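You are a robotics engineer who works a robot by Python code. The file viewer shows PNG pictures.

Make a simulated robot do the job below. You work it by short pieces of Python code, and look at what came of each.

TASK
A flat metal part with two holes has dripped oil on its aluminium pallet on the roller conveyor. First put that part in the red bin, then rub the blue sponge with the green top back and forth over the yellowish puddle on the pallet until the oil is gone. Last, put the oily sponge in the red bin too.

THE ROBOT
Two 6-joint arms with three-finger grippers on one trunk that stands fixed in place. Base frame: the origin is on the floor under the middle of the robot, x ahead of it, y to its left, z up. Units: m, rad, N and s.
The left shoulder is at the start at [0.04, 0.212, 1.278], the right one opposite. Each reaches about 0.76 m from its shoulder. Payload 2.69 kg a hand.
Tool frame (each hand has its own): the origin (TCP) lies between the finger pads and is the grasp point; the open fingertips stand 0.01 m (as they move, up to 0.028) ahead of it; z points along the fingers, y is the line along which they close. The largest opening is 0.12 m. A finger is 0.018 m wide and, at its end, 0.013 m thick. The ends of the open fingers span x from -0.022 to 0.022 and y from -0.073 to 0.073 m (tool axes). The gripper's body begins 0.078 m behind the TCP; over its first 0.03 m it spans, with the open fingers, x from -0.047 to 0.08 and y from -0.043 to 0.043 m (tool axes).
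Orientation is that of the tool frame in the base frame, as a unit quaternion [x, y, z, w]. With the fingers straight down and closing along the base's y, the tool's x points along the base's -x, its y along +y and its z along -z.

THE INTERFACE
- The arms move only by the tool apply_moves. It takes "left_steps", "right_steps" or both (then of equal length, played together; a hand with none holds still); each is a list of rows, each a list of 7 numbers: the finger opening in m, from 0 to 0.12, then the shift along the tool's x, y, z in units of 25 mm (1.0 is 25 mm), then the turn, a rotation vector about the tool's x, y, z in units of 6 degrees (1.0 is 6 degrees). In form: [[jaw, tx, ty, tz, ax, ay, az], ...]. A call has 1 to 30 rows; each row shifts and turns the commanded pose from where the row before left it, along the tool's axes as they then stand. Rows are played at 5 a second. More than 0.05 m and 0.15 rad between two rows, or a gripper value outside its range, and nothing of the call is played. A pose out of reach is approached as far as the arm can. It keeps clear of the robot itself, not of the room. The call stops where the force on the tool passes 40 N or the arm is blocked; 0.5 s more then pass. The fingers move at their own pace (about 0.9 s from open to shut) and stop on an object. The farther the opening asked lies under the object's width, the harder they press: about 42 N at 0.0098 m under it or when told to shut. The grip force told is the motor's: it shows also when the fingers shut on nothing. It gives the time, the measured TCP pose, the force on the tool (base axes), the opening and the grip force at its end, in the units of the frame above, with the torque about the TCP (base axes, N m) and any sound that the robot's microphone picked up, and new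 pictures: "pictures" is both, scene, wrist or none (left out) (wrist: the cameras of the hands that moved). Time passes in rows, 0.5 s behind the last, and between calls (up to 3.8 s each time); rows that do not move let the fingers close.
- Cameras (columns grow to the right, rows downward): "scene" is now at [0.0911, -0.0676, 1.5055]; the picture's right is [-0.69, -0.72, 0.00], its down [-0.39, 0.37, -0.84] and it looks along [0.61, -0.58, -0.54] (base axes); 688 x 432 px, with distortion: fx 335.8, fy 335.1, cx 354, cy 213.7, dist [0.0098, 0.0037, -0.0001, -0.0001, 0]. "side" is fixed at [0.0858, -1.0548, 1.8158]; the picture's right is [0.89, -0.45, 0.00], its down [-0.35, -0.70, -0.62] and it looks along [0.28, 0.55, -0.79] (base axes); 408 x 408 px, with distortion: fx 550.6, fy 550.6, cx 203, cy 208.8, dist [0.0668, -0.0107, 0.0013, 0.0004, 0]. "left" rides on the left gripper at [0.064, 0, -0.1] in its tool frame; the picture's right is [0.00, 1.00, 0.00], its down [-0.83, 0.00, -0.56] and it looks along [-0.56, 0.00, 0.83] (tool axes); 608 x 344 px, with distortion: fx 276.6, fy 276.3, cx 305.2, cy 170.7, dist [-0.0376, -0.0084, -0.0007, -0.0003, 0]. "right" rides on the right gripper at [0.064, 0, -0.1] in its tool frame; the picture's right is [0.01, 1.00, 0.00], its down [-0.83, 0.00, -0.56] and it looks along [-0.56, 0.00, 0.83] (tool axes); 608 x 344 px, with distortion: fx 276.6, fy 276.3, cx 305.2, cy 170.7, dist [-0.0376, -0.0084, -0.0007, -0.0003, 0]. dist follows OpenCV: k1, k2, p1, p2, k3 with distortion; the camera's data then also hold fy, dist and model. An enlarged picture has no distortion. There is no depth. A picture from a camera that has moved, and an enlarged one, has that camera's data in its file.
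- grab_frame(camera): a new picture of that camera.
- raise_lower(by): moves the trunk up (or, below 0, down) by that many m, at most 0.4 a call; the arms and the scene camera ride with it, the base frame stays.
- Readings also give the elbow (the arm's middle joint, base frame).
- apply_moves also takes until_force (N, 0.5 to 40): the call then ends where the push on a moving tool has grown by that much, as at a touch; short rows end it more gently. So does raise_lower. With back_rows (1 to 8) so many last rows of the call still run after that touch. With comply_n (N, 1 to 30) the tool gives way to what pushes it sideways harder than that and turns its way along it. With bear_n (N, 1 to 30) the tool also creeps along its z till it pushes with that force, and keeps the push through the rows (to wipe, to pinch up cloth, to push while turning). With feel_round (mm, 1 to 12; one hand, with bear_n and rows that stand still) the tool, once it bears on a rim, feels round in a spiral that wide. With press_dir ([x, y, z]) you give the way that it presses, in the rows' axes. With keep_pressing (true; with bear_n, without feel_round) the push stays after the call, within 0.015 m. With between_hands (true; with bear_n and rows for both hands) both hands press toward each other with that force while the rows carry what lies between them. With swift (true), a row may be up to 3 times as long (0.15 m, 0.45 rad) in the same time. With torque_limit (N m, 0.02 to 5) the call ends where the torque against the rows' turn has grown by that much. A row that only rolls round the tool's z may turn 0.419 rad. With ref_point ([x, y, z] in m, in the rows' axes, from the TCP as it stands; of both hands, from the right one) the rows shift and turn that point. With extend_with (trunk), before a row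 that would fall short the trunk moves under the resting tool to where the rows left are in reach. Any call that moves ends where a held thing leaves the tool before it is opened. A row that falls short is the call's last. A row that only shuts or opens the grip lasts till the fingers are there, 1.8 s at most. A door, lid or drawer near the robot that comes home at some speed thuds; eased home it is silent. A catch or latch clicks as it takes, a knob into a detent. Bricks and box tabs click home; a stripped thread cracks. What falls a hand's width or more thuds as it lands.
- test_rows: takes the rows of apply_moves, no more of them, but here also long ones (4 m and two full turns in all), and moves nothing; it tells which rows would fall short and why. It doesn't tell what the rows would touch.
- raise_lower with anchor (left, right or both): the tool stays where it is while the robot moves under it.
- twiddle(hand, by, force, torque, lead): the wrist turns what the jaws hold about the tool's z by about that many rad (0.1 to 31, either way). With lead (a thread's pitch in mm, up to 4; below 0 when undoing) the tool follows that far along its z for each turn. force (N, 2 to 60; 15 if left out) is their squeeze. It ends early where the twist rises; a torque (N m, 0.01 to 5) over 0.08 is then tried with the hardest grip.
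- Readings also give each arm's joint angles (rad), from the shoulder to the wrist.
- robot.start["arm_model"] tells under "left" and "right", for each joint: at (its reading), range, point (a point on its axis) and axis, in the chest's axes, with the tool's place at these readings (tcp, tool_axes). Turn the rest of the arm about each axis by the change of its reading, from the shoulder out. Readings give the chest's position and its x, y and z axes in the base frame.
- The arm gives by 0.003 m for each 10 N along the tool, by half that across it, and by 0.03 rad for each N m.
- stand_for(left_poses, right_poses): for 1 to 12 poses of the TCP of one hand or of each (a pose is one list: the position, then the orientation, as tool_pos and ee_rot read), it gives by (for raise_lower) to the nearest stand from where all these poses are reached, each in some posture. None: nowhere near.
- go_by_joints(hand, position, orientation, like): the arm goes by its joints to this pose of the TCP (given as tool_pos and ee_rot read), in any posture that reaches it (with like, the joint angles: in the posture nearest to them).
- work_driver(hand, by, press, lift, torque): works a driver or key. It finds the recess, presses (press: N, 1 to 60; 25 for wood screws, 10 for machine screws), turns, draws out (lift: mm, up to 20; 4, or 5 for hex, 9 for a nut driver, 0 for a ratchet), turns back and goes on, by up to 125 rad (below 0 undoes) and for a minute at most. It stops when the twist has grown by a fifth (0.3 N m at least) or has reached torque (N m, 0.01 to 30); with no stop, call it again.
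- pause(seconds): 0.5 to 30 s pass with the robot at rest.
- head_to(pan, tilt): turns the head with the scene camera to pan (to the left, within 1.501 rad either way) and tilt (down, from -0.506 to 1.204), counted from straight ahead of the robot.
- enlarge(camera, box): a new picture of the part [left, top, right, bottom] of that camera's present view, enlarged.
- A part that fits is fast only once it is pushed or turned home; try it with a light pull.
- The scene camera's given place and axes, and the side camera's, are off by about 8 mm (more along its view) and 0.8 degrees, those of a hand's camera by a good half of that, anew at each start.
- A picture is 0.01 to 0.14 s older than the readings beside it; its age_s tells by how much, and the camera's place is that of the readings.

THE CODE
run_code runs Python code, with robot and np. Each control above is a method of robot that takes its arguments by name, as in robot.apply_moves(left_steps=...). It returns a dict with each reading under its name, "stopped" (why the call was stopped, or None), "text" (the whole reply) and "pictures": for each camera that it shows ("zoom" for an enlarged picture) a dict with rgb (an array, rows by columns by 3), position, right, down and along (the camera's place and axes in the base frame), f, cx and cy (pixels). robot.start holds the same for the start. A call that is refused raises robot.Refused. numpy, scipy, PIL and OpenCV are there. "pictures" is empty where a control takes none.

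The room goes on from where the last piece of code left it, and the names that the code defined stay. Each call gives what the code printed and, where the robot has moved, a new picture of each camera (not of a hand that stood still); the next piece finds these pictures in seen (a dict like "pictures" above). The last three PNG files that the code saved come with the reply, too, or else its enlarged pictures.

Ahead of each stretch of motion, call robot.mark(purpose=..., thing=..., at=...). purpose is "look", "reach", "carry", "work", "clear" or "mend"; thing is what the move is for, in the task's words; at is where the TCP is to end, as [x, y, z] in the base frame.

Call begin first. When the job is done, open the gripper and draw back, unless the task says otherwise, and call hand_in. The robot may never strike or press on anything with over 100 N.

Request:
begin()

```text
The code runs in /workdir/runs/start0.
clock: 0.0
left_tool_pos: [0.0516, 0.2699, 0.5981]
left_ee_rot: [0.014, 0.998, 0.037, 0.051]
left_force: [0.0, 0.4, 0.1]
left_torque: [-0.01, -0.03, -0.01]
left_gripper_width: 0.1201
left_gripper_force: 0.0
left_joint angles: [-0.588, 0.103, 0.0, 1.262, 0.01, -0.576, 0.024]
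left_elbow: [-0.1012, 0.2452, 1.0221]
right_tool_pos: [0.3666, -0.3988, 1.2658]
right_ee_rot: [0.0, 1.0, 0.001, 0.0]
right_force: [0.0, 0.3, 0.4]
right_torque: [-0.02, -0.02, -0.02]
right_gripper_width: 0.1201
right_gripper_force: 0.1
right_joint angles: [-0.257, 2.559, 0.0, 1.489, 2.569, -1.384, -0.045]
right_elbow: [0.1273, -0.3716, 1.5091]
trunk travel left (down, up): [-0.405, 0.092]
chest position: [0.0004, 0.0002, 1.2787]
chest axes: [[1.0, 0.0004, -0.0001], [-0.0004, 1.0, 0.0001], [0.0001, -0.0001, 1.0]]
head pan, tilt: [-0.761, 0.572]
at 0 s; pictures: scene, right, left, side
```

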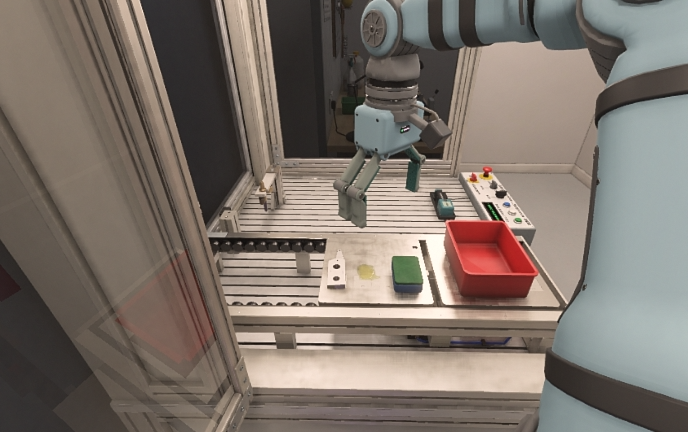

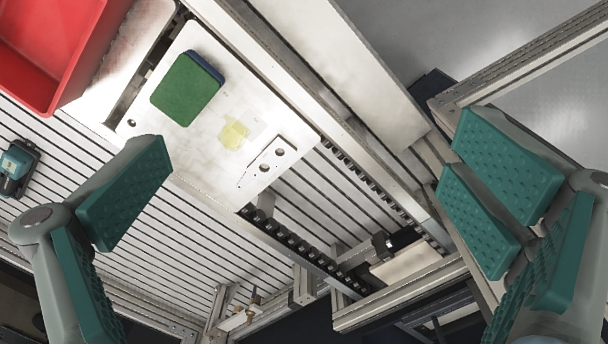

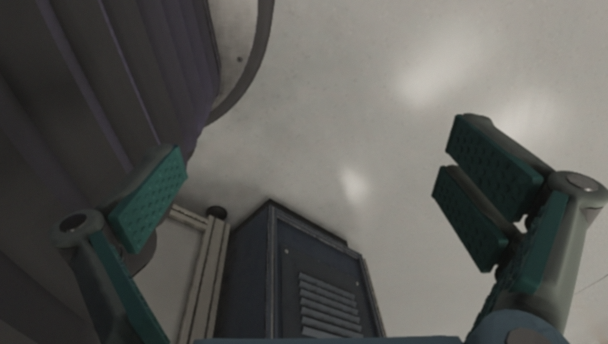

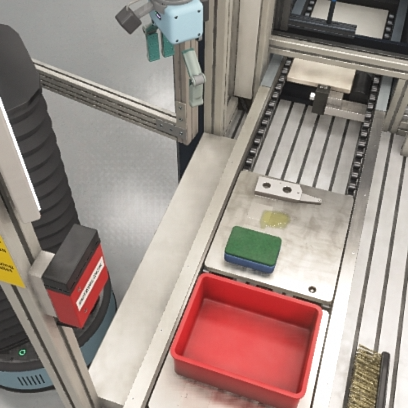

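```python
import numpy as np, cv2
from PIL import Image
S=robot.start
print(S.keys())
for k,v in S['pictures'].items():
    print(k,{kk:(vv if kk!='rgb' else vv.shape) for kk,vv in v.items()})
print(S['arm_model'])
z1=robot.enlarge(camera='scene',box=[310,225,440,315])
z2=robot.enlarge(camera='side',box=[210,160,360,310])
z3=robot.enlarge(camera='right',box=[130,30,330,220])
for i,z in enumerate([z1,z2,z3]):
    p=z['pictures']['zoom']
    print({kk:(vv if kk!='rgb' else vv.shape) for kk,vv in p.items()})
    Image.fromarray(p['rgb']).save(f'z{i}.png')
```

```text
dict_keys(['stopped', 'text', 'clock', 'left_tool_pos', 'left_ee_rot', 'left_force', 'left_torque', 'left_gripper_width', 'left_gripper_force', 'left_joint angles', 'left_elbow', 'right_tool_pos', 'right_ee_rot', 'right_force', 'right_torque', 'right_gripper_width', 'right_gripper_force', 'right_joint angles', 'right_elbow', 'trunk travel left (down, up)', 'chest position', 'chest axes', 'head pan, tilt', 'pictures', 'arm_model'])
scene {'position': array([ 0.0911, -0.0676,  1.5055]), 'right': array([-0.6893, -0.7245,  0.    ]), 'down': array([-0.3922,  0.3732, -0.8408]), 'along': array([ 0.6091, -0.5795, -0.5414]), 'f': 335.8, 'cx': 354.0, 'cy': 213.7, 'fy': 335.1, 'dist': array([ 0.0098,  0.0037, -0.0001, -0.0001,  0.    ]), 'model': 'radial', 'age_s': 0.022, 'rgb': (432, 688, 3)}
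right {'position': array([ 0.3027, -0.3986,  1.3645]), 'right': array([-0.0041,  1.    ,  0.0011]), 'down': array([0.8313, 0.0029, 0.5559]), 'along': array([ 0.5559,  0.0032, -0.8313]), 'f': 276.6, 'cx': 305.2, 'cy': 170.7, 'fy': 276.3, 'dist': array([-0.0376, -0.0084, -0.0007, -0.0003,  0.    ]), 'model': 'radial', 'age_s': 0.032, 'rgb': (344, 608, 3)}
left {'position': array([-0.0251,  0.2642,  0.6893]), 'right': array([0.028 , 0.9968, 0.0762]), 'down': array([ 0.7702, -0.0701,  0.634 ]), 'along': array([ 0.6373,  0.0409, -0.7695]), 'f': 276.6, 'cx': 305.2, 'cy': 170.7, 'fy': 276.3, 'dist': array([-0.0376, -0.0084, -0.0007, -0.0003,  0.    ]), 'model': 'radial', 'age_s': 0.014, 'rgb': (344, 608, 3)}
side {'position': array([ 0.0858, -1.0548,  1.8158]), 'right': array([ 0.8927, -0.4507,  0.    ]), 'down': array([-0.354 , -0.7013, -0.6188]), 'along': array([ 0.2789,  0.5524, -0.7856]), 'f': 550.6, 'cx': 203.0, 'cy': 208.8, 'fy': 550.6, 'dist': array([ 0.0668, -0.0107,  0.0013,  0.0004,  0.    ]), 'model': 'radial', 'age_s': 0.043, 'rgb': (408, 408, 3)}
{'left': {'at': [-0.58748, 0.1028, 0.0, 1.2617, 0.01065, -0.57509, 0.02513], 'range': [[-1.15192, 2.96706], [-0.40143, 2.56563], [0.0, 0.0], [0.03491, 2.51327], [-2.86234, 2.86234], [-2.00713, 2.00713], [-3.00197, 3.00197]], 'point': [[0.0399, 0.1475, 0.0001], [0.0399, 0.2122, 0.0001], [-0.0086, 0.2212, -0.0727], [-0.0986, 0.2422, -0.258], [-0.0724, 0.2473, -0.3348], [0.0291, 0.2524, -0.4615], [0.0347, 0.2564, -0.516]], 'axis': [[0.0, -1.0, 0.0001], [0.8323, 0.0, -0.5543], [0.0, 0.0, 0.0], [-0.0569, -0.9947, -0.0853], [-0.6251, -0.0312, 0.7799], [-0.0486, -0.9957, -0.0787], [-0.1008, -0.0735, 0.9922]], 'slides': [False, False, False, False, False, False, False], 'tcp': [0.0513, 0.2686, -0.6801], 'tool_axes': [[-0.9946, 0.0312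, -0.0987], [0.0237, 0.9968, 0.0763], [0.1008, 0.0735, -0.9922]]}, 'right': {'at': [-0.25569, 2.55918, 0.0, 1.48911, 2.5693, -1.38335, -0.04608], 'range': [[-1.15192, 2.96706], [-0.40143, 2.56563], [0.0, 0.0], [0.03491, 2.51327], [-2.86234, 2.86234], [-2.00713, 2.00713], [-3.00197, 3.00197]], 'point': [[0.0399, -0.1473, 0.0001], [0.0399, -0.212, 0.0001], [0.0585, -0.2603, 0.0712], [0.1286, -0.3732, 0.23], [0.2073, -0.3918, 0.2386], [0.3667, -0.3991, 0.2084], [0.3667, -0.3991, 0.1534]], 'axis': [[0.0, -1.0, 0.0001], [-0.9675, 0.0, 0.2529], [0.0, 0.0, 0.0], [0.1391, 0.8352, 0.5321], [0.9815, -0.0448, -0.1862], [-0.0456, -0.999, 0.0001], [0.0001, -0.0001, -1.0]], 'slides': [False, False, False, False, False, False, False], 'tcp': [0.3668, -0.3991, -0.012], 'tool_axes': [[-1.0, -0.0004, -0.0001], [-0.0004, 1.0, -0.0001], [0.0001, -0.0001, -1.0]]}}
{'position': array([ 0.0911, -0.0676,  1.5055]), 'right': array([-0.6893, -0.7245,  0.    ]), 'down': array([-0.3922,  0.3732, -0.8408]), 'along': array([ 0.6091, -0.5795, -0.5414]), 'f': 1613.6, 'cx': 243.2, 'cy': -54.4, 'age_s': 0.022, 'rgb': (433, 688, 3)}
{'position': array([ 0.0858, -1.0548,  1.8158]), 'right': array([ 0.8927, -0.4507,  0.    ]), 'down': array([-0.354 , -0.7013, -0.6188]), 'along': array([ 0.2789,  0.5524, -0.7856]), 'f': 1501.2, 'cx': -18.4, 'cy': 132.9, 'age_s': 0.043, 'rgb': (408, 408, 3)}
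{'position': array([ 0.3027, -0.3986,  1.3645]), 'right': array([-0.0041,  1.    ,  0.0011]), 'down': array([0.8313, 0.0029, 0.5559]), 'along': array([ 0.5559,  0.0032, -0.8313]), 'f': 489.4, 'cx': 441.3, 'cy': 256.5, 'age_s': 0.032, 'rgb': (346, 608, 3)}
at 0 s; pictures: z0.png, z1.png, z2.png
```

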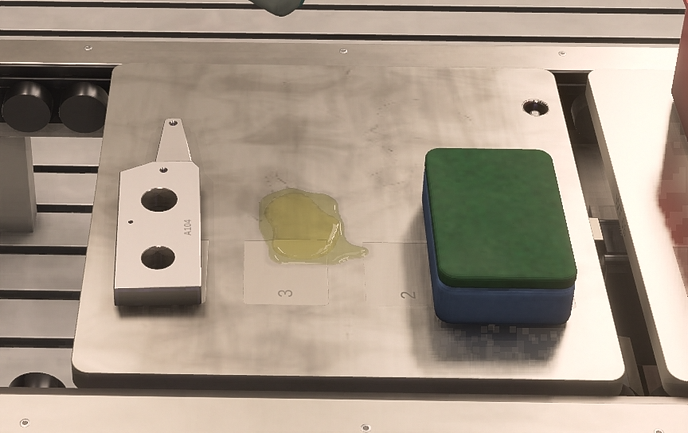

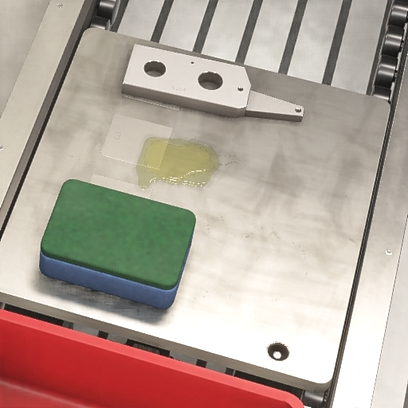

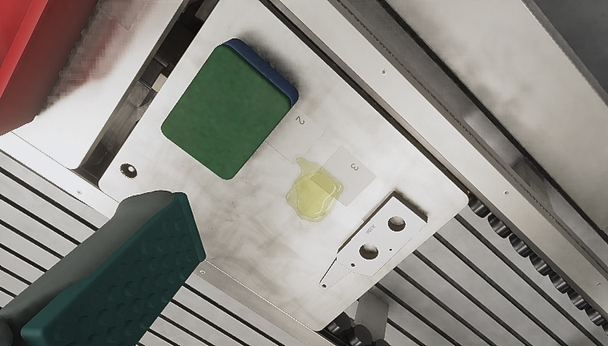

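```python
P0={'scene':z1['pictures']['zoom'],'side':z2['pictures']['zoom'],'right':z3['pictures']['zoom']}
def ray(p,uv):
    u,v=uv
    if 'dist' in p:
        K=np.array([[p['f'],0,p['cx']],[0,p.get('fy',p['f']),p['cy']],[0,0,1]])
        x,y=cv2.undistortPoints(np.array([[[u,v]]],float),K,np.array(p['dist'],float))[0,0]
    else:
        x=(u-p['cx'])/p['f'];y=(v-p['cy'])/p['f']
    d=x*np.array(p['right'])+y*np.array(p['down'])+np.array(p['along'])
    return np.array(p['position']),d/np.linalg.norm(d)
def tri(obs):
    A=np.zeros((3,3));b=np.zeros(3);rs=[]
    for p,uv in obs:
        o,d=ray(p,uv);M=np.eye(3)-np.outer(d,d);A+=M;b+=M@o;rs.append((o,M))
    X=np.linalg.solve(A,b)
    return X,[round(float(np.linalg.norm(M@(X-o))),4) for o,M in rs]
def onz(p,uv,z):
    o,d=ray(p,uv);return o+d*(z-o[2])/d[2]
def proj(p,X):
    d=np.array(X)-p['position']
    c=np.array([d@p['right'],d@p['down'],d@p['along']])
    if 'dist' in p:
        K=np.array([[p['f'],0,p['cx']],[0,p.get('fy',p['f']),p['cy']],[0,0,1]])
        return cv2.projectPoints(c.reshape(1,1,3),np.zeros(3),np.zeros(3),K,np.array(p['dist'],float))[0][0,0]
    return np.array([p['cx']+p['f']*c[0]/c[2],p['cy']+p['f']*c[1]/c[2]])
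np.set_printoptions(precision=4,suppress=True)
pts={'hole1':[(157,257),(154.5,68.5),(396.5,223.5)],
'hole2':[(158.5,199),(210,79.5),(369,251.5)],
'tiphole':[(173,122.5),(299.5,110.5),(324.5,286)],
'smallhole':[(163.5,170),(240,89),(353,264.5)],
'pallethole':[(535,107),(278,351),(128.5,171)],
}
for k,v in pts.items():
    ob=list(zip([P0['scene'],P0['side'],P0['right']],v))
    print(k,tri(ob),tri(ob[:2])[0],tri([ob[0],ob[2]])[0],tri(ob[1:])[0])
a=robot.enlarge(camera='right',box=[225,115,325,205])['pictures']['zoom']
b=robot.enlarge(camera='right',box=[135,40,245,140])['pictures']['zoom']
c=robot.enlarge(camera='scene',box=[420,205,560,315])['pictures']['zoom']
for i,p in enumerate([a,b,c]): Image.fromarray(p['rgb']).save(f'y{i}.png')
Za,Zb,Zc=a,b,c
```

```text
hole1 (array([ 0.5455, -0.4423,  0.9418]), [0.0019, 0.0025, 0.0008]) [ 0.5452 -0.4427  0.9418] [ 0.5449 -0.4412  0.9447] [ 0.5455 -0.4419  0.9398]
hole2 (array([ 0.5777, -0.4714,  0.9421]), [0.0014, 0.0026, 0.0013]) [ 0.5771 -0.4713  0.9418] [ 0.5793 -0.4715  0.9422] [ 0.5771 -0.4716  0.9418]
tiphole (array([ 0.6257, -0.5239,  0.9361]), [0.0012, 0.0032, 0.0023]) [ 0.6249 -0.5235  0.9351] [ 0.6304 -0.5259  0.9329] [ 0.6244 -0.5245  0.9371]
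smallhole (array([ 0.5939, -0.4892,  0.9414]), [0.0014, 0.003, 0.0018]) [ 0.5932 -0.4889  0.9408] [ 0.5969 -0.4901  0.94  ] [ 0.5929 -0.4896  0.9418]
pallethole (array([ 0.4961, -0.6897,  0.9318]), [0.0055, 0.0025, 0.0047]) [ 0.4982 -0.6874  0.9286] [ 0.5042 -0.7005  0.9199] [ 0.4922 -0.6916  0.9365]
at 0 s; pictures: y0.png, y1.png, y2.png
```

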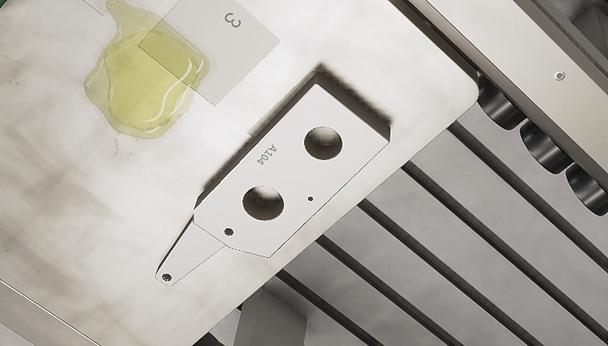

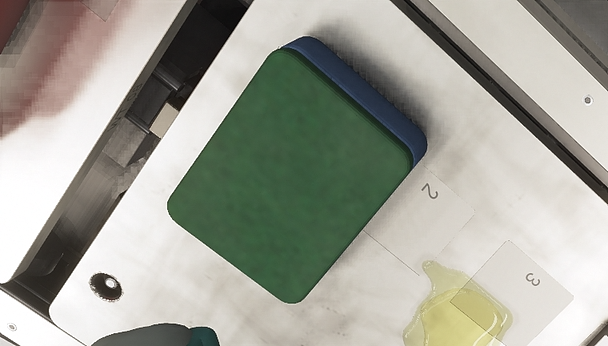

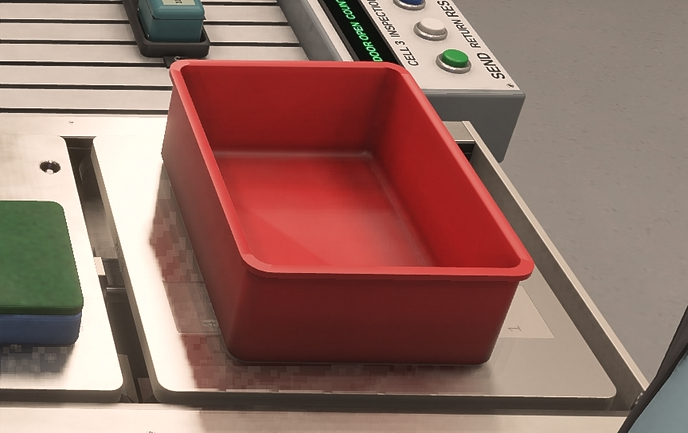

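```python
Zd=robot.enlarge(camera='side',box=[160,258,340,408])['pictures']['zoom']
Ze=robot.enlarge(camera='side',box=[215,200,305,290])['pictures']['zoom']
Zf=robot.enlarge(camera='scene',box=[318,243,432,305])['pictures']['zoom']
def sv(p,n,s=2):
    im=Image.fromarray(p['rgb']);im.resize((im.width*s,im.height*s),Image.LANCZOS).save(n)
sv(Zd,'a.png');sv(Ze,'b.png');sv(Zf,'c.png')
```

```text
at 0 s; pictures: a.png, b.png, c.png
```

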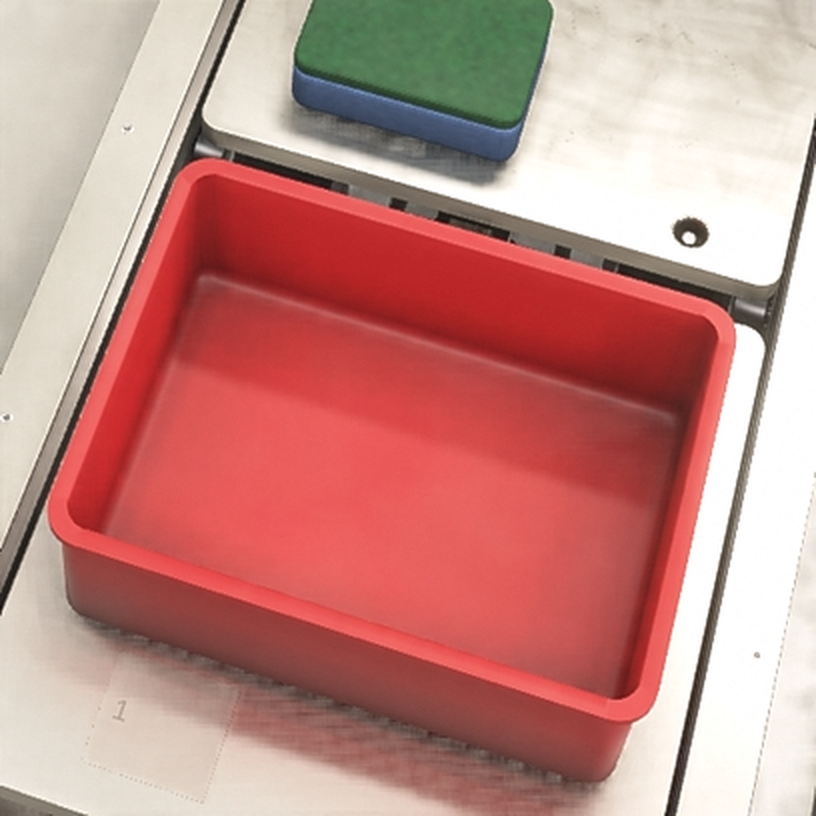

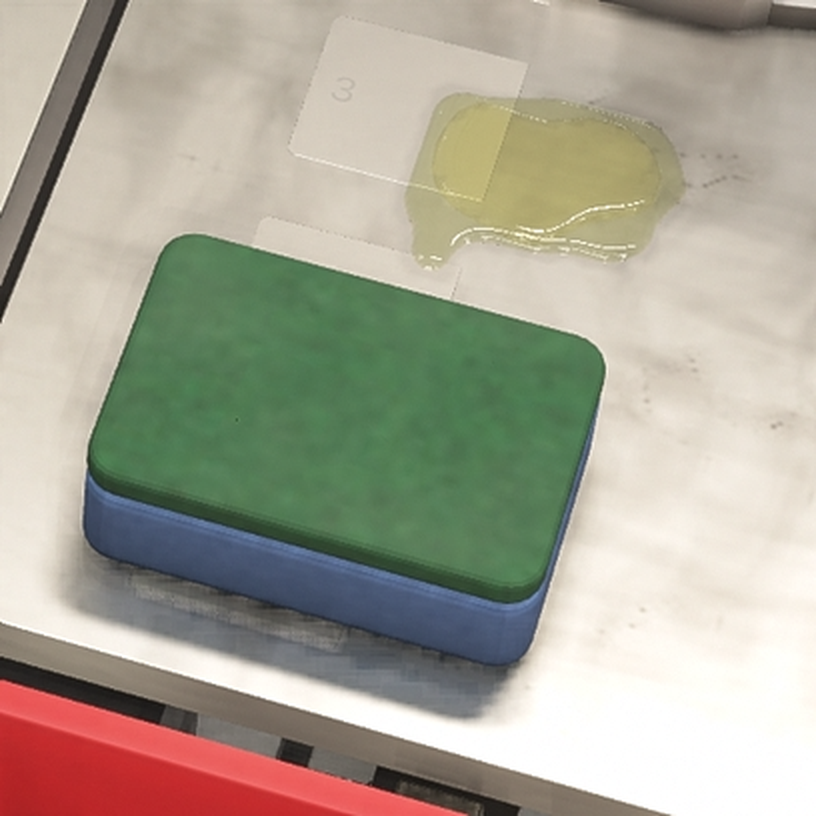

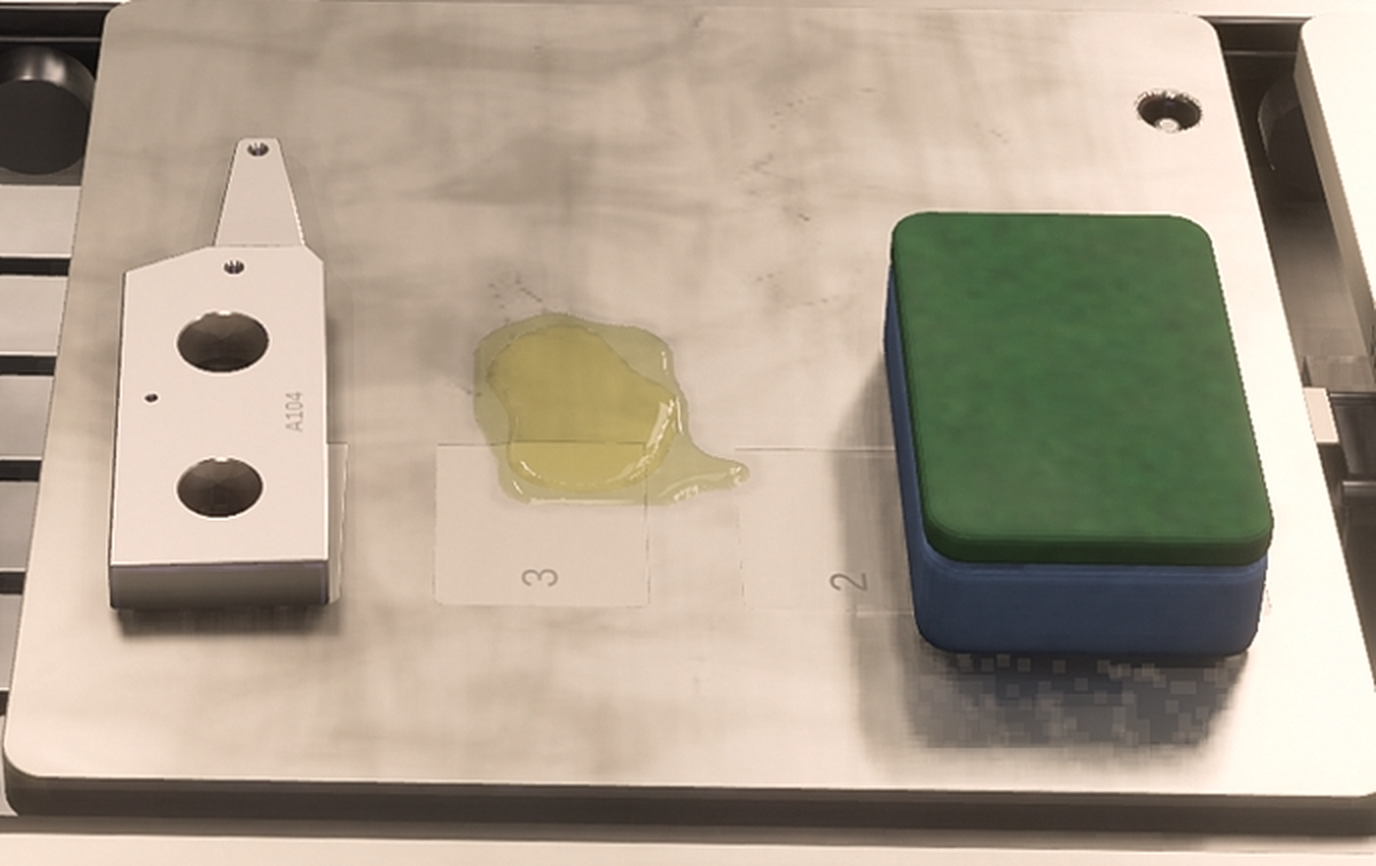

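```python
h=lambda *a:(np.array(a)-0.5)/2
# label 3 corners
lab={'nl':[(Zf,h(437,603)),(Ze,h(337,15)),(Zb,None)],
}
print('lab3 near right',tri([(Zf,h(649,605)),(Ze,h(288,152)),(Zb,(509,240))]))
print('lab3 far right',tri([(Zf,h(646,443)),(Ze,h(484,201)),(Zb,(450,301))]))
print('lab3 far left',tri([(Zf,h(438,445)),(Ze,h(527,63)),(Za,(215,106))]))
print('lab3 near left',tri([(Zf,h(435,603)),(Ze,h(337,14)),(Za,(281,41))]))
print('oil spur',tri([(Zf,h(748,472)),(Ze,h(430,269)),(Zb,(428,261))]))
# sponge top corners (virtual)
sc=[h(893,211),h(1208,217),h(1278,541),h(922,535)]
sd=[h(615,342),h(533,594),h(80,474),h(173,226)]
sr=[(294,311),(160,212),(285,42),(416,159)]
C=[]
for i in range(4):
    X,r=tri([(Zf,sc[i]),(Ze,sd[i]),(Zb,sr[i])]);print('sponge',X,r,onz(Zb,sr[i],0.961),onz(Zf,sc[i],0.961),onz(Ze,sd[i],0.961));C.append(X)
C=np.array(C);print(C.mean(0),[np.linalg.norm(C[i]-C[(i+1)%4]) for i in range(4)])
# bin rim
bs=[(168,60),(402,62),(540,278),(246,271)]
bd=[h(742,308),h(648,733),h(40,528),h(184,150)]
B=[]
for i in range(4):
    X,r=tri([(Zc,bs[i]),(Zd,bd[i])]);print('bin',X,r);B.append(X)
B=np.array(B);print(B.mean(0),[np.linalg.norm(B[i]-B[(i+1)%4]) for i in range(4)])
# part corners
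for nm,p,uvs in [('scene',Zf,[h(111,563),h(329,560),h(324,262),h(125,273),h(258,139)]),('right',Za,[(390,141),(316,83),(194,211),(270,258),(160,283)])]:
    q=np.array([onz(p,uv,0.942) for uv in uvs]);print(nm,q,np.linalg.norm(q[0]-q[1]),np.linalg.norm(q[1]-q[2]))
```

```text
lab3 near right (array([ 0.4713, -0.4894,  0.9306]), [0.0027, 0.0016, 0.0011])
lab3 far right (array([ 0.503 , -0.5218,  0.9316]), [0.0025, 0.0017, 0.0012])
lab3 far left (array([ 0.5332, -0.4914,  0.9301]), [0.0021, 0.0023, 0.0006])
lab3 near left (array([ 0.5012, -0.4596,  0.9302]), [0.0021, 0.0017, 0.0006])
oil spur (array([ 0.4832, -0.5311,  0.9299]), [0.003, 0.0014, 0.0016])
sponge [ 0.4934 -0.5855  0.9634] [0.0031, 0.0017, 0.0028] [ 0.4942 -0.5896  0.961 ] [ 0.4972 -0.5853  0.961 ] [ 0.4927 -0.584   0.961 ]
sponge [ 0.4456 -0.6314  0.9647] [0.0048, 0.0019, 0.0042] [ 0.4458 -0.638   0.961 ] [ 0.4509 -0.6311  0.961 ] [ 0.4451 -0.6294  0.961 ]
sponge [ 0.3778 -0.5631  0.9636] [0.0048, 0.0014, 0.0036] [ 0.3747 -0.5648  0.961 ] [ 0.3842 -0.565   0.961 ] [ 0.3774 -0.5628  0.961 ]
sponge [ 0.4248 -0.517   0.9635] [0.0049, 0.0009, 0.0041] [ 0.4218 -0.5195  0.961 ] [ 0.4313 -0.5178  0.961 ] [ 0.4249 -0.5159  0.961 ]
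[ 0.4354 -0.5742  0.9638] [np.float64(0.06626287565308862), np.float64(0.0962360590661433), np.float64(0.06584969346583297), np.float64(0.09691308278879497)]
bin [ 0.4602 -0.7544  1.006 ] [0.002, 0.002]
bin [ 0.3481 -0.8682  1.0047] [0.0043, 0.0043]
bin [ 0.1996 -0.7175  1.008 ] [0.003, 0.003]
bin [ 0.3107 -0.6054  1.0093] [0.0035, 0.0035]
[ 0.3297 -0.7364  1.007 ] [np.float64(0.15970830268247652), np.float64(0.21159250672002125), np.float64(0.15785129156309252), np.float64(0.21114525549336782)]
scene [[ 0.5461 -0.4143  0.942 ]
 [ 0.5177 -0.4453  0.942 ]
 [ 0.5833 -0.5035  0.942 ]
 [ 0.6095 -0.4708  0.942 ]
 [ 0.6237 -0.5207  0.942 ]] 0.04208001096888584 0.0876809733287723
right [[ 0.545  -0.4109  0.942 ]
 [ 0.5155 -0.4434  0.942 ]
 [ 0.584  -0.5054  0.942 ]
 [ 0.6118 -0.471   0.942 ]
 [ 0.6275 -0.5275  0.942 ]] 0.04392257401995648 0.09238440394892874
at 0 s; pictures: none, as the robot has not moved
```

```python
from scipy.spatial.transform import Rotation as Rot
from scipy.optimize import least_squares
AM=S['arm_model']['right']
def fk(q,chest=np.array([0.0004,0.0002,1.2787])):
    R=np.eye(3);t=np.zeros(3);pts=[]
    for i in range(7):
        p=np.array(AM['point'][i]);a=np.array(AM['axis'][i])
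        pts.append(R@p+t+chest)
        if np.linalg.norm(a)<0.1: continue
        Ri=Rot.from_rotvec(a/np.linalg.norm(a)*(q[i]-AM['at'][i])).as_matrix()
        t=R@(p-Ri@p)+t;R=R@Ri
    return R@np.array(AM['tcp'])+t+chest,R@np.array(AM['tool_axes']).T,np.array(pts)
def Rd(yaw):  # fingers down, yaw in deg
    return Rot.from_euler('z',yaw,degrees=True).as_matrix()@np.diag([-1.,1,-1])
idx=[0,1,3,4,5,6]
def ik(p,R,q0,chest=np.array([0.0004,0.0002,1.2787])):
    def f(x):
        q=np.zeros(7);q[idx]=x;pp,RR,_=fk(q,chest)
        return np.r_[pp-p,0.2*Rot.from_matrix(RR@R.T).as_rotvec()]
    rg=np.array(AM['range'])[idx]
    s=least_squares(f,np.clip(np.array(q0)[idx],rg[:,0]+1e-4,rg[:,1]-1e-4),bounds=(rg[:,0],rg[:,1]))
    q=np.zeros(7);q[idx]=s.x;return q,np.linalg.norm(s.fun)
q=np.array(S['right_joint angles'])
way=[((0.3666,-0.3988,1.2658),0),((0.563,-0.457,1.03),-42),((0.563,-0.457,0.957),-42),((0.55,-0.48,1.06),-42),((0.35,-0.72,1.07),-45),((0.35,-0.72,0.96),-45),((0.33,-0.736,1.07),-45),((0.435,-0.575,1.05),-45),((0.435,-0.575,0.965),-45),((0.52,-0.52,0.965),-45)]
for (p0,y0),(p1,y1) in zip(way[:-1],way[1:]):
    for s in np.linspace(0,1,6)[1:]:
        p=np.array(p0)*(1-s)+np.array(p1)*s
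        q,e=ik(p,Rd(y0*(1-s)+y1*s),q)
    print(p1,q,round(e,4),'elbow',fk(q)[2][3],'fore',fk(q)[2][4],'wrist',fk(q)[2][5])
Zg=robot.enlarge(camera='side',box=[0,0,260,260])['pictures']['zoom']
Zh=robot.enlarge(camera='side',box=[0,160,248,408])['pictures']['zoom']
sv(Zg,'a.png');sv(Zh,'b.png')
oil=[(476,350),(478,410),(520,500),(660,503),(748,472),(690,425),(668,340),(560,312)]
O=np.array([onz(Zf,h(*u),0.9305) for u in oil]);print(O,O.mean(0))
```

```text
(0.563, -0.457, 1.03) [-1.1069  2.5656  0.      1.0112  2.8623 -0.7625  0.3646] 0.0661 elbow [ 0.2726 -0.3714  1.3641] fore [ 0.343  -0.4063  1.3433] wrist [ 0.4693 -0.4533  1.2526]
(0.563, -0.457, 0.957) [-1.1519  2.5656  0.      1.1532  2.8623 -0.5528  0.3928] 0.0832 elbow [ 0.2762 -0.3714  1.3535] fore [ 0.3432 -0.4021  1.3191] wrist [ 0.454 -0.438  1.206]
(0.55, -0.48, 1.06) [-1.1121  2.5656  0.      0.8691  2.8623 -0.9336  0.333 ] 0.0514 elbow [ 0.273  -0.3714  1.3629] fore [ 0.344  -0.4098  1.3527] wrist [ 0.4777 -0.467   1.2804]
(0.35, -0.72, 1.07) [-1.1519  2.0822  0.      0.4261  2.7647 -1.2171 -0.1566] 0.0428 elbow [ 0.1826 -0.4674  1.3119] fore [ 0.2215 -0.5381  1.3222] wrist [ 0.3149 -0.6671  1.2903]
(0.35, -0.72, 0.96) [-1.1519  1.9985  0.      0.7926  2.6729 -0.7994 -0.0593] 0.0643 elbow [ 0.1627 -0.4785  1.303 ] fore [ 0.2047 -0.5453  1.2834] wrist [ 0.2949 -0.6491  1.197 ]
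(0.33, -0.736, 1.07) [-1.1519  2.0419  0.      0.395   2.7569 -1.2252 -0.2032] 0.0448 elbow [ 0.1731 -0.473   1.3077] fore [ 0.2084 -0.5454  1.3191] wrist [ 0.2959 -0.679   1.2897]
(0.435, -0.575, 1.05) [-1.1519  2.3461  0.      0.7021  2.8216 -1.1458  0.1579] 0.0119 elbow [ 0.239  -0.4211  1.337 ] fore [ 0.2993 -0.4756  1.3329] wrist [ 0.4212 -0.5642  1.2724]
(0.435, -0.575, 0.965) [-1.1519  2.2849  0.      1.0143  2.7229 -0.7619  0.2489] 0.0376 elbow [ 0.227  -0.4333  1.3316] fore [ 0.2856 -0.4816  1.3027] wrist [ 0.3931 -0.5465  1.1996]
(0.52, -0.52, 0.965) [-1.1519  2.4676  0.      1.0728  2.7853 -0.6572  0.3931] 0.0676 elbow [ 0.2608 -0.3947  1.3467] fore [ 0.3262 -0.4327  1.3167] wrist [ 0.4396 -0.4811  1.2111]
[[ 0.5505 -0.5166  0.9305]
 [ 0.5371 -0.5042  0.9305]
 [ 0.5124 -0.492   0.9305]
 [ 0.4924 -0.5118  0.9305]
 [ 0.4863 -0.5311  0.9305]
 [ 0.5039 -0.5326  0.9305]
 [ 0.5249 -0.5481  0.9305]
 [ 0.5468 -0.5379  0.9305]] [ 0.5193 -0.5218  0.9305]
at 0 s; pictures: a.png, b.png
```

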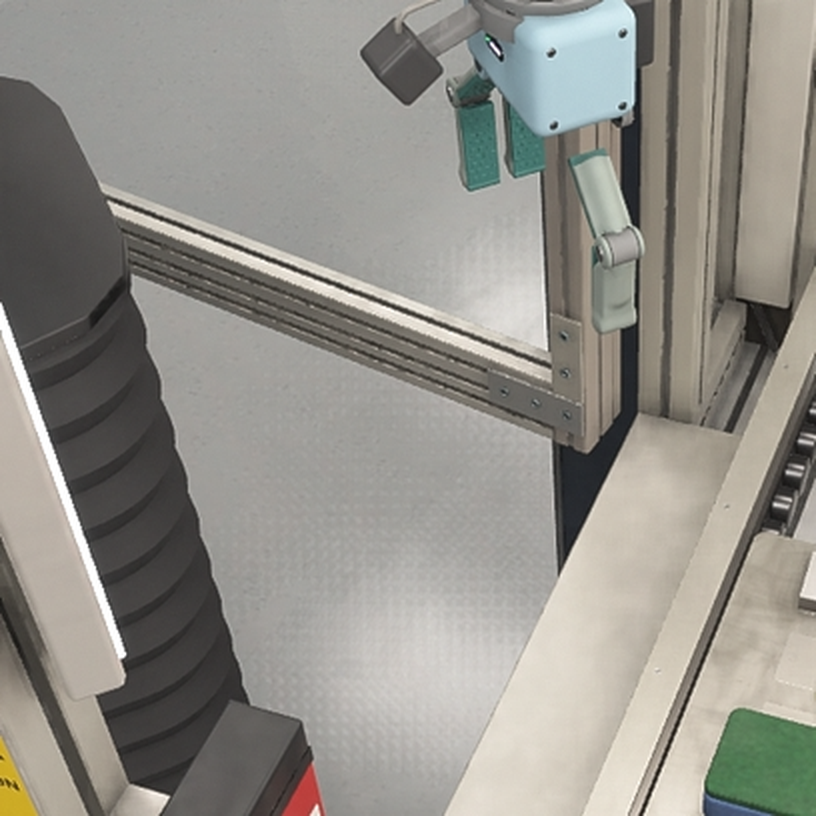

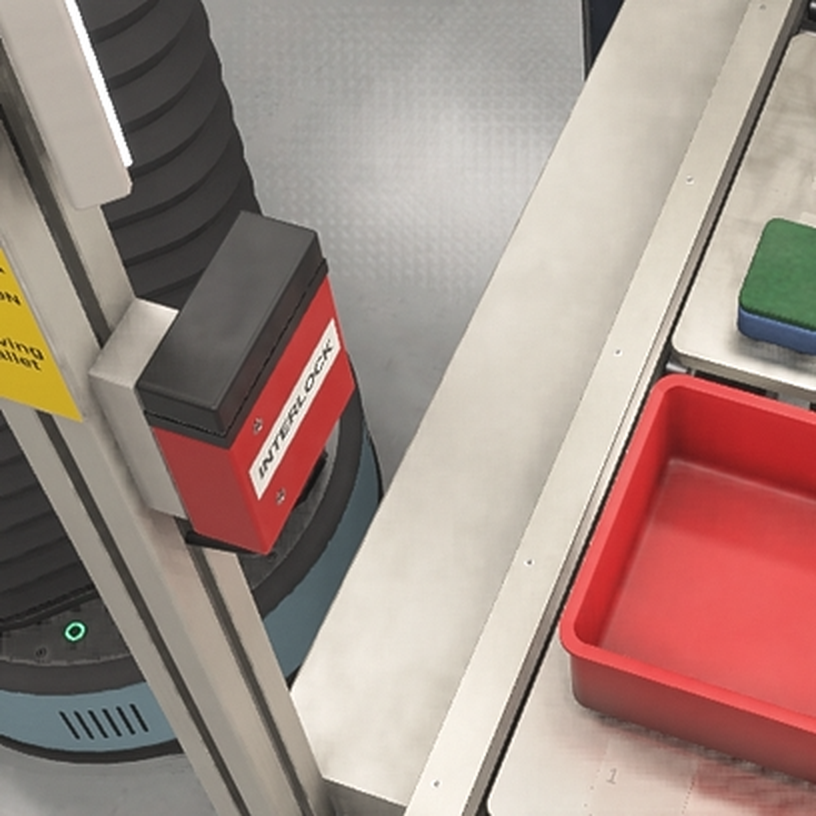

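```python
def quat(R): return Rot.from_matrix(R).as_quat()
poses=[list(p)+list(quat(Rd(y))) for p,y in way[1:]]
r=robot.stand_for(right_poses=poses);print(r['text'])
def rows_to(p0,R0,p1,R1,n,jaw):
    out=[];rv=Rot.from_matrix(R0.T@R1).as_rotvec()/n;R=R0.copy();d=(np.array(p1)-p0)/n
    for i in range(n):
        out.append([jaw]+list(R.T@d/0.025)+list(np.degrees(rv)/6));R=R@Rot.from_rotvec(rv).as_matrix()
    return out
p0=np.array(S['right_tool_pos']);R0=Rot.from_quat(S['right_ee_rot']).as_matrix()
print(robot.test_rows(right_steps=rows_to(p0,R0,(0.563,-0.457,1.03),Rd(-42),10,0.07))['text'])
rng=np.random.default_rng(0)
rg=np.array(AM['range'])
for dz in [0.05,0,-0.1,-0.2,-0.3]:
  ch=np.array([0.0004,0.0002,1.2787+dz])
  print('dz',dz)
  for p,y in [way[2],way[4],way[5],way[8]]:
    sols=[]
    for k in range(25):
        qq,e=ik(np.array(p),Rd(y),rng.uniform(rg[:,0],rg[:,1]),ch)
        if e<1e-4 and not any(np.allclose(qq,s,atol=0.02) for s in sols): sols.append(qq)
    for s in sols: print('  ',p,s.round(2),'elbow',fk(s,ch)[2][3].round(3))
```

```text
by: None
right hand would fall short: row 3, 4, 5, 6, 7, 8, 9, 10 (row 3: joint 2 at its end (1 is at the shoulder); short by 0.022 m and 0.052 rad; no clear posture reaches the last pose from here; it does with the tool turned by [0.035, -0.524, 0.0] rad about the base axes; with extend_with the robot looks for a place from which the rows are in reach)
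dz 0.05
dz 0
dz -0.1
dz -0.2
dz -0.3
at 0 s; pictures: scene, side
```

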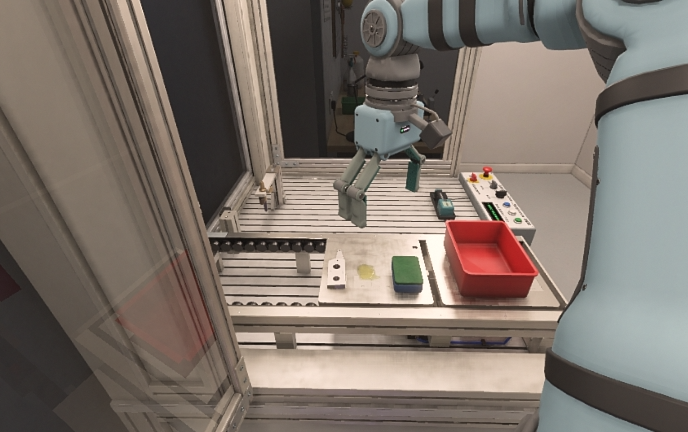

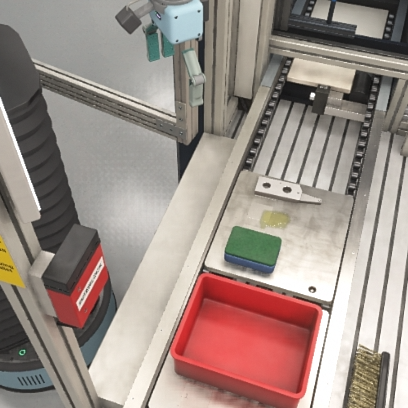

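```python
def Rt(yaw,tilt): # fingers lean outward (along yaw direction) by tilt
    return Rot.from_euler('z',yaw,degrees=True).as_matrix()@Rot.from_euler('y',-tilt,degrees=True).as_matrix()@np.diag([-1.,1,-1])
print(Rt(-42,30))
import time
t0=time.time()
seeds=[np.array(S['right_joint angles']),np.array([-0.8,2.0,0,0.7,2.6,-0.8,0]),np.array([1.2,0.7,0,0.7,0.3,-1.0,0]),np.array([1.0,1.2,0,0.7,1.5,-1.0,0]),np.array([0.8,0.6,0,0.7,-2.5,1.0,0])]
tg={'part':((0.563,-0.457,0.955),-42),'sponge':((0.435,-0.575,0.965),-45),'oilfar':((0.55,-0.55,0.965),-45),'bin':((0.335,-0.74,0.96),-45),'binup':((0.335,-0.74,1.06),-45)}
for dz in [0.05,0,-0.05,-0.1,-0.15,-0.2]:
  ch=np.array([0.0004,0.0002,1.2787+dz]);print('dz',dz)
  for k,(p,y) in tg.items():
    for si,s in enumerate(seeds[1:3]):
      for tl in range(0,60,4):
        qq,e=ik(np.array(p),Rt(y,tl),s,ch)
        if e<1e-4: print('   ',k,si,tl,qq.round(2),fk(qq,ch)[2][3].round(3));break
print(time.time()-t0)
```

```text
[[-0.6436  0.6691  0.3716]
 [ 0.5795  0.7431 -0.3346]
 [-0.5     0.     -0.866 ]]
dz 0.05
    part 1 20 [ 1.03  0.38  0.    0.41  0.05 -1.15  0.42] [ 0.288 -0.321  1.213]
    sponge 1 8 [ 0.86  0.74  0.    0.57  0.43 -1.44  0.19] [ 0.223 -0.409  1.207]
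    oilfar 1 32 [ 0.91  0.52  0.    0.53  0.1  -0.98  0.41] [ 0.257 -0.358  1.194]
    bin 1 32 [ 0.36  1.07  0.    0.58  1.03 -0.83 -0.08] [ 0.115 -0.469  1.206]
    binup 0 28 [-1.01  1.88  0.    0.81  2.58 -0.56 -0.12] [ 0.132 -0.491  1.354]
    binup 1 24 [ 0.64  1.18  0.    0.63  0.87 -1.25 -0.07] [ 0.129 -0.483  1.255]
dz 0
    part 1 16 [ 1.13  0.4   0.    0.44  0.07 -1.34  0.38] [ 0.296 -0.327  1.188]
    sponge 0 20 [-1.14  2.28  0.    1.19  2.37 -0.42  0.59] [ 0.226 -0.434  1.333]
    sponge 1 4 [ 1.03  0.75  0.    0.5   0.35 -1.58  0.14] [ 0.238 -0.412  1.192]
    oilfar 1 28 [ 0.99  0.55  0.    0.61  0.13 -1.2   0.36] [ 0.264 -0.366  1.164]
    bin 0 48 [-1.14  1.79  0.    1.12 -0.52 -0.16  2.98] [ 0.109 -0.498  1.28 ]
    bin 1 24 [ 0.71  1.09  0.    0.41  0.81 -1.1  -0.19] [ 0.149 -0.472  1.195]
    binup 0 24 [-0.89  1.92  0.    0.69  2.51 -0.82 -0.11] [ 0.135 -0.487  1.32 ]
    binup 1 20 [ 1.13  1.13  0.    0.39  0.48 -1.41 -0.23] [ 0.165 -0.477  1.25 ]
dz -0.05
    part 1 16 [ 1.13  0.42  0.    0.63  0.07 -1.54  0.38] [ 0.294 -0.331  1.14 ]
    sponge 0 12 [-1.07  2.3   0.    1.01  2.61 -0.76  0.34] [ 0.225 -0.431  1.298]
    sponge 1 4 [ 1.06  0.78  0.    0.64  0.35 -1.75  0.16] [ 0.236 -0.418  1.152]
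    oilfar 1 24 [ 1.15  0.57  0.    0.54  0.1  -1.34  0.3 ] [ 0.277 -0.369  1.152]
    bin 0 28 [-1.01  1.88  0.    0.81  2.58 -0.56 -0.12] [ 0.132 -0.491  1.254]
    bin 1 24 [ 0.64  1.18  0.    0.63  0.87 -1.25 -0.07] [ 0.129 -0.483  1.155]
    binup 0 20 [-1.09  2.02  0.    0.33  2.8  -1.14 -0.26] [ 0.167 -0.475  1.264]
    binup 1 20 [ 1.4   1.12  0.    0.33  0.25 -1.48 -0.28] [ 0.172 -0.475  1.235]
dz -0.1
    part 1 12 [ 1.38  0.42  0.    0.35  0.01 -1.55  0.33] [ 0.309 -0.331  1.156]
    sponge 0 4 [-1.14  2.35  0.    0.67  2.81 -1.16  0.16] [ 0.24  -0.419  1.24 ]
    sponge 1 4 [ 1.17  0.79  0.    0.67  0.29 -1.87  0.15] [ 0.242 -0.419  1.124]
    oilfar 0 32 [-1.13  2.54  0.    0.96  2.43 -0.52  0.7 ] [ 0.271 -0.377  1.257]
    oilfar 1 24 [ 1.22  0.58  0.    0.61  0.08 -1.48  0.29] [ 0.281 -0.371  1.12 ]
    bin 0 24 [-0.89  1.92  0.    0.69  2.51 -0.82 -0.11] [ 0.135 -0.487  1.22 ]
    bin 1 20 [ 1.13  1.13  0.    0.39  0.48 -1.41 -0.23] [ 0.165 -0.477  1.15 ]
    binup 0 24 [-0.64  1.98  0.    0.58  2.35 -1.09 -0.1 ] [ 0.133 -0.48   1.257]
    binup 1 24 [ 1.32  1.16  0.    0.58  0.35 -1.63 -0.22] [ 0.161 -0.48   1.177]
dz -0.15
    part 1 16 [ 1.32  0.42  0.    0.67  0.01 -1.75  0.34] [ 0.306 -0.332  1.09 ]
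    sponge 0 4 [-1.05  2.37  0.    0.62  2.76 -1.29  0.17] [ 0.236 -0.417  1.21 ]
    sponge 1 4 [ 1.34  0.77  0.    0.62  0.17 -1.94  0.1 ] [ 0.251 -0.417  1.107]
    oilfar 0 28 [-1.07  2.55  0.    0.81  2.61 -0.76  0.5 ] [ 0.268 -0.374  1.221]
    oilfar 1 24 [ 1.34  0.57  0.    0.59  0.02 -1.56  0.25] [ 0.287 -0.371  1.1  ]
    bin 0 20 [-1.09  2.02  0.    0.33  2.8  -1.14 -0.26] [ 0.167 -0.475  1.164]
    bin 1 20 [ 1.4   1.12  0.    0.33  0.25 -1.48 -0.28] [ 0.172 -0.475  1.135]
    binup 0 28 [-0.41  1.99  0.    0.66  2.16 -1.13 -0.02] [ 0.114 -0.479  1.228]
    binup 1 28 [ 1.44  1.15  0.    0.66  0.27 -1.7  -0.23] [ 0.163 -0.479  1.141]
dz -0.2
    part 1 16 [ 1.48  0.41  0.    0.56 -0.05 -1.78  0.31] [ 0.31  -0.329  1.082]
    sponge 0 4 [-1.04  2.4   0.    0.43  2.78 -1.48  0.13] [ 0.241 -0.41   1.164]
    sponge 1 4 [ 1.58  0.74  0.    0.43 -0.01 -1.94  0.04] [ 0.256 -0.41   1.108]
    oilfar 0 32 [-0.92  2.56  0.    0.91  2.46 -0.75  0.6 ] [ 0.252 -0.374  1.204]
    oilfar 1 24 [ 1.53  0.56  0.    0.44 -0.07 -1.57  0.22] [ 0.29  -0.366  1.097]
    bin 0 24 [-0.64  1.98  0.    0.58  2.35 -1.09 -0.1 ] [ 0.133 -0.48   1.157]
    bin 1 24 [ 1.32  1.16  0.    0.58  0.35 -1.63 -0.22] [ 0.161 -0.48   1.077]
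    binup 0 32 [-0.3   2.03  0.    0.66  2.1  -1.17 -0.01] [ 0.105 -0.474  1.196]
    binup 1 32 [ 1.64  1.11  0.    0.66  0.12 -1.73 -0.29] [ 0.169 -0.474  1.115]
45.68728423118591
at 0 s; pictures: none, as the robot has not moved
```

```python
sc0=S['pictures']['scene'];sd0=S['pictures']['side'];rt0=S['pictures']['right']
print('left post base',tri([(sc0,(252,392)),(Zg,h(638,414))]))
print('left post base2',tri([(sc0,(243,355)),(Zg,h(703,424))]))
for z in [0.8,0.85,0.88]:
    print(z,'leftpost',onz(Zg,h(638,414),z),'door',onz(Zg,h(590,450),z),'right post',onz(Zh,h(325,780),z),onz(Zh,h(405,808),z))
for z in [1.1,1.2,1.3,1.4]:
    print(z,'interlock',onz(Zh,h(316,230),z),onz(Zh,h(245,212),z),onz(Zh,h(215,410),z),'light',onz(Zh,h(130,170),z))
q0=np.array(S['right_joint angles'])
for tl in [18,20,22]:
  for z in [1.05,1.0,0.955]:
    p=np.array([0.563,-0.457,0.955])+(z-0.955)*np.array([0,0,1.])
    print(tl,z,*ik(p,Rt(-42,tl),seeds[2]))
qg,e=ik(np.array([0.55,-0.445,1.04]),Rt(-42,20),seeds[2])
for s in np.linspace(0,1,11):
    qq=q0*(1-s)+qg*s;p,R,pts=fk(qq);print(round(s,1),'tcp',p.round(3),'z',R[:,2].round(2),'elbow',pts[3].round(3),'wrist',pts[5].round(3))
```

```text
left post base (array([ 0.5164, -0.1743,  0.8538]), [0.0194, 0.0194])
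left post base2 (array([ 0.5757, -0.2005,  0.859 ]), [0.0003, 0.0003])
0.8 leftpost [ 0.5628 -0.1131  0.8   ] door [ 0.5087 -0.133   0.8   ] right post [ 0.0773 -0.6469  0.8   ] [ 0.1114 -0.6816  0.8   ]
0.85 leftpost [ 0.5393 -0.1595  0.85  ] door [ 0.4879 -0.1783  0.85  ] right post [ 0.0777 -0.667   0.85  ] [ 0.1102 -0.7     0.85  ]
0.88 leftpost [ 0.5253 -0.1873  0.88  ] door [ 0.4754 -0.2056  0.88  ] right post [ 0.0779 -0.679   0.88  ] [ 0.1094 -0.711   0.88  ]
1.1 interlock [ 0.169 -0.512  1.1  ] [ 0.1417 -0.4861  1.1   ] [ 0.0937 -0.5865  1.1   ] light [ 0.099  -0.4353  1.1   ]
1.2 interlock [ 0.1573 -0.5878  1.2   ] [ 0.1339 -0.5655  1.2   ] [ 0.0926 -0.6519  1.2   ] light [ 0.0972 -0.5219  1.2   ]
1.3 interlock [ 0.1457 -0.6637  1.3   ] [ 0.1261 -0.645   1.3   ] [ 0.0915 -0.7173  1.3   ] light [ 0.0953 -0.6084  1.3   ]
1.4 interlock [ 0.1341 -0.7395  1.4   ] [ 0.1183 -0.7244  1.4   ] [ 0.0904 -0.7828  1.4   ] light [ 0.0935 -0.695   1.4   ]
18 1.05 [ 1.1443  0.4278  0.      0.789   0.0624 -1.6714  0.3807] 8.00530619442775e-12
18 1.0 [ 1.0692  0.4197  0.      0.7292  0.0799 -1.5416  0.3987] 1.0341539470460707e-08
18 0.955 [ 1.0432  0.4051  0.      0.5961  0.0785 -1.3837  0.4042] 3.4566661768964015e-09
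20 1.05 [ 1.0985  0.4292  0.      0.8725  0.0646 -1.6801  0.3952] 3.555498246075715e-11
20 1.0 [ 1.0203  0.4206  0.      0.8169  0.0806 -1.5514  0.4157] 2.208672134136467e-15
20 0.955 [ 0.9844  0.4057  0.      0.7024  0.0799 -1.4028  0.4247] 9.580977607377565e-11
22 1.05 [ 1.0573  0.4302  0.      0.9457  0.0639 -1.6828  0.4089] 1.75275276777349e-13
22 1.0 [ 0.9771  0.421   0.      0.8921  0.0778 -1.5541  0.4318] 1.694511877825549e-09
22 0.955 [ 0.9357  0.4055  0.      0.7875  0.0764 -1.4103  0.4435] 2.6989796742907527e-11
0.0 tcp [ 0.367 -0.399  1.266] z [-0. -0. -1.] elbow [ 0.129 -0.373  1.509] wrist [ 0.367 -0.399  1.487]
0.1 tcp [ 0.354 -0.471  1.269] z [ 0.1  -0.04 -0.99] elbow [ 0.095 -0.421  1.479] wrist [ 0.331 -0.462  1.488]
0.2 tcp [ 0.341 -0.535  1.254] z [ 0.19 -0.08 -0.98] elbow [ 0.069 -0.46   1.435] wrist [ 0.3   -0.517  1.47 ]
0.3 tcp [ 0.333 -0.586  1.223] z [ 0.25 -0.11 -0.96] elbow [ 0.056 -0.487  1.382] wrist [ 0.278 -0.561  1.436]
0.4 tcp [ 0.333 -0.62   1.181] z [ 0.28 -0.14 -0.95] elbow [ 0.057 -0.502  1.324] wrist [ 0.271 -0.59   1.39 ]
0.5 tcp [ 0.346 -0.636  1.132] z [ 0.29 -0.15 -0.94] elbow [ 0.074 -0.504  1.268] wrist [ 0.281 -0.602  1.34 ]
0.6 tcp [ 0.372 -0.631  1.085] z [ 0.29 -0.16 -0.94] elbow [ 0.104 -0.493  1.218] wrist [ 0.308 -0.597  1.293]
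0.7 tcp [ 0.41  -0.607  1.047] z [ 0.28 -0.16 -0.95] elbow [ 0.145 -0.469  1.18 ] wrist [ 0.348 -0.572  1.256]
0.8 tcp [ 0.456 -0.566  1.025] z [ 0.27 -0.17 -0.95] elbow [ 0.191 -0.433  1.157] wrist [ 0.398 -0.529  1.234]
0.9 tcp [ 0.505 -0.511  1.022] z [ 0.25 -0.19 -0.95] elbow [ 0.238 -0.388  1.149] wrist [ 0.449 -0.469  1.231]
1.0 tcp [ 0.55  -0.445  1.04 ] z [ 0.25 -0.23 -0.94] elbow [ 0.279 -0.334  1.157] wrist [ 0.494 -0.395  1.247]
at 0 s; pictures: none, as the robot has not moved
```

```python
pa=np.array([0.545,-0.441,1.09]);Ra=Rt(-42,18)
qg,e=ik(pa,Ra,seeds[2]);print(qg,e)
robot.mark(purpose='reach',thing='flat metal part with two holes',at=[0.563,-0.457,0.96])
def show(r):
    print('stopped',r['stopped'])
    for k in ['clock','right_tool_pos','right_ee_rot','right_force','right_torque','right_gripper_width','right_gripper_force','right_joint angles','right_elbow','chest position']:
        print(' ',k,r.get(k))
try:
    r=robot.go_by_joints(hand='right',position=list(pa),orientation=list(quat(Ra)),like=list(qg));print(r['text'])
except robot.Refused as ex: print('refused',ex)
```

```text
[ 1.1128  0.4321  0.      1.0376  0.0788 -1.8903  0.4045] 1.0639915620130207e-12
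clock: 3.2
left_tool_pos: [0.0518, 0.27, 0.5979]
left_ee_rot: [0.014, 0.998, 0.037, 0.05]
left_force: [-1.5, -0.2, 0.1]
left_torque: [0.02, -0.02, 0.02]
left_gripper_width: 0.1201
left_gripper_force: 0.0
left_joint angles: [-0.583, 0.101, 0.0, 1.251, 0.009, -0.569, 0.026]
left_elbow: [-0.0935, 0.2413, 1.0213]
right_tool_pos: [0.5451, -0.44, 1.0906]
right_ee_rot: [0.356, 0.922, -0.058, 0.144]
right_force: [-0.4, -0.2, -0.7]
right_torque: [-0.03, 0.01, -0.01]
right_gripper_width: 0.1201
right_gripper_force: 0.2
right_joint angles: [1.115, 0.428, 0.0, 1.031, 0.07, -1.892, 0.407]
right_elbow: [0.292, -0.3369, 1.188]
trunk travel left (down, up): [-0.405, 0.092]
chest position: [0.0006, 0.0005, 1.279]
chest axes: [[1.0, 0.0, -0.0002], [0.0, 1.0, -0.0003], [0.0002, 0.0003, 1.0]]
head pan, tilt: [-0.761, 0.572]
at 3 s; pictures: scene, right, side
```

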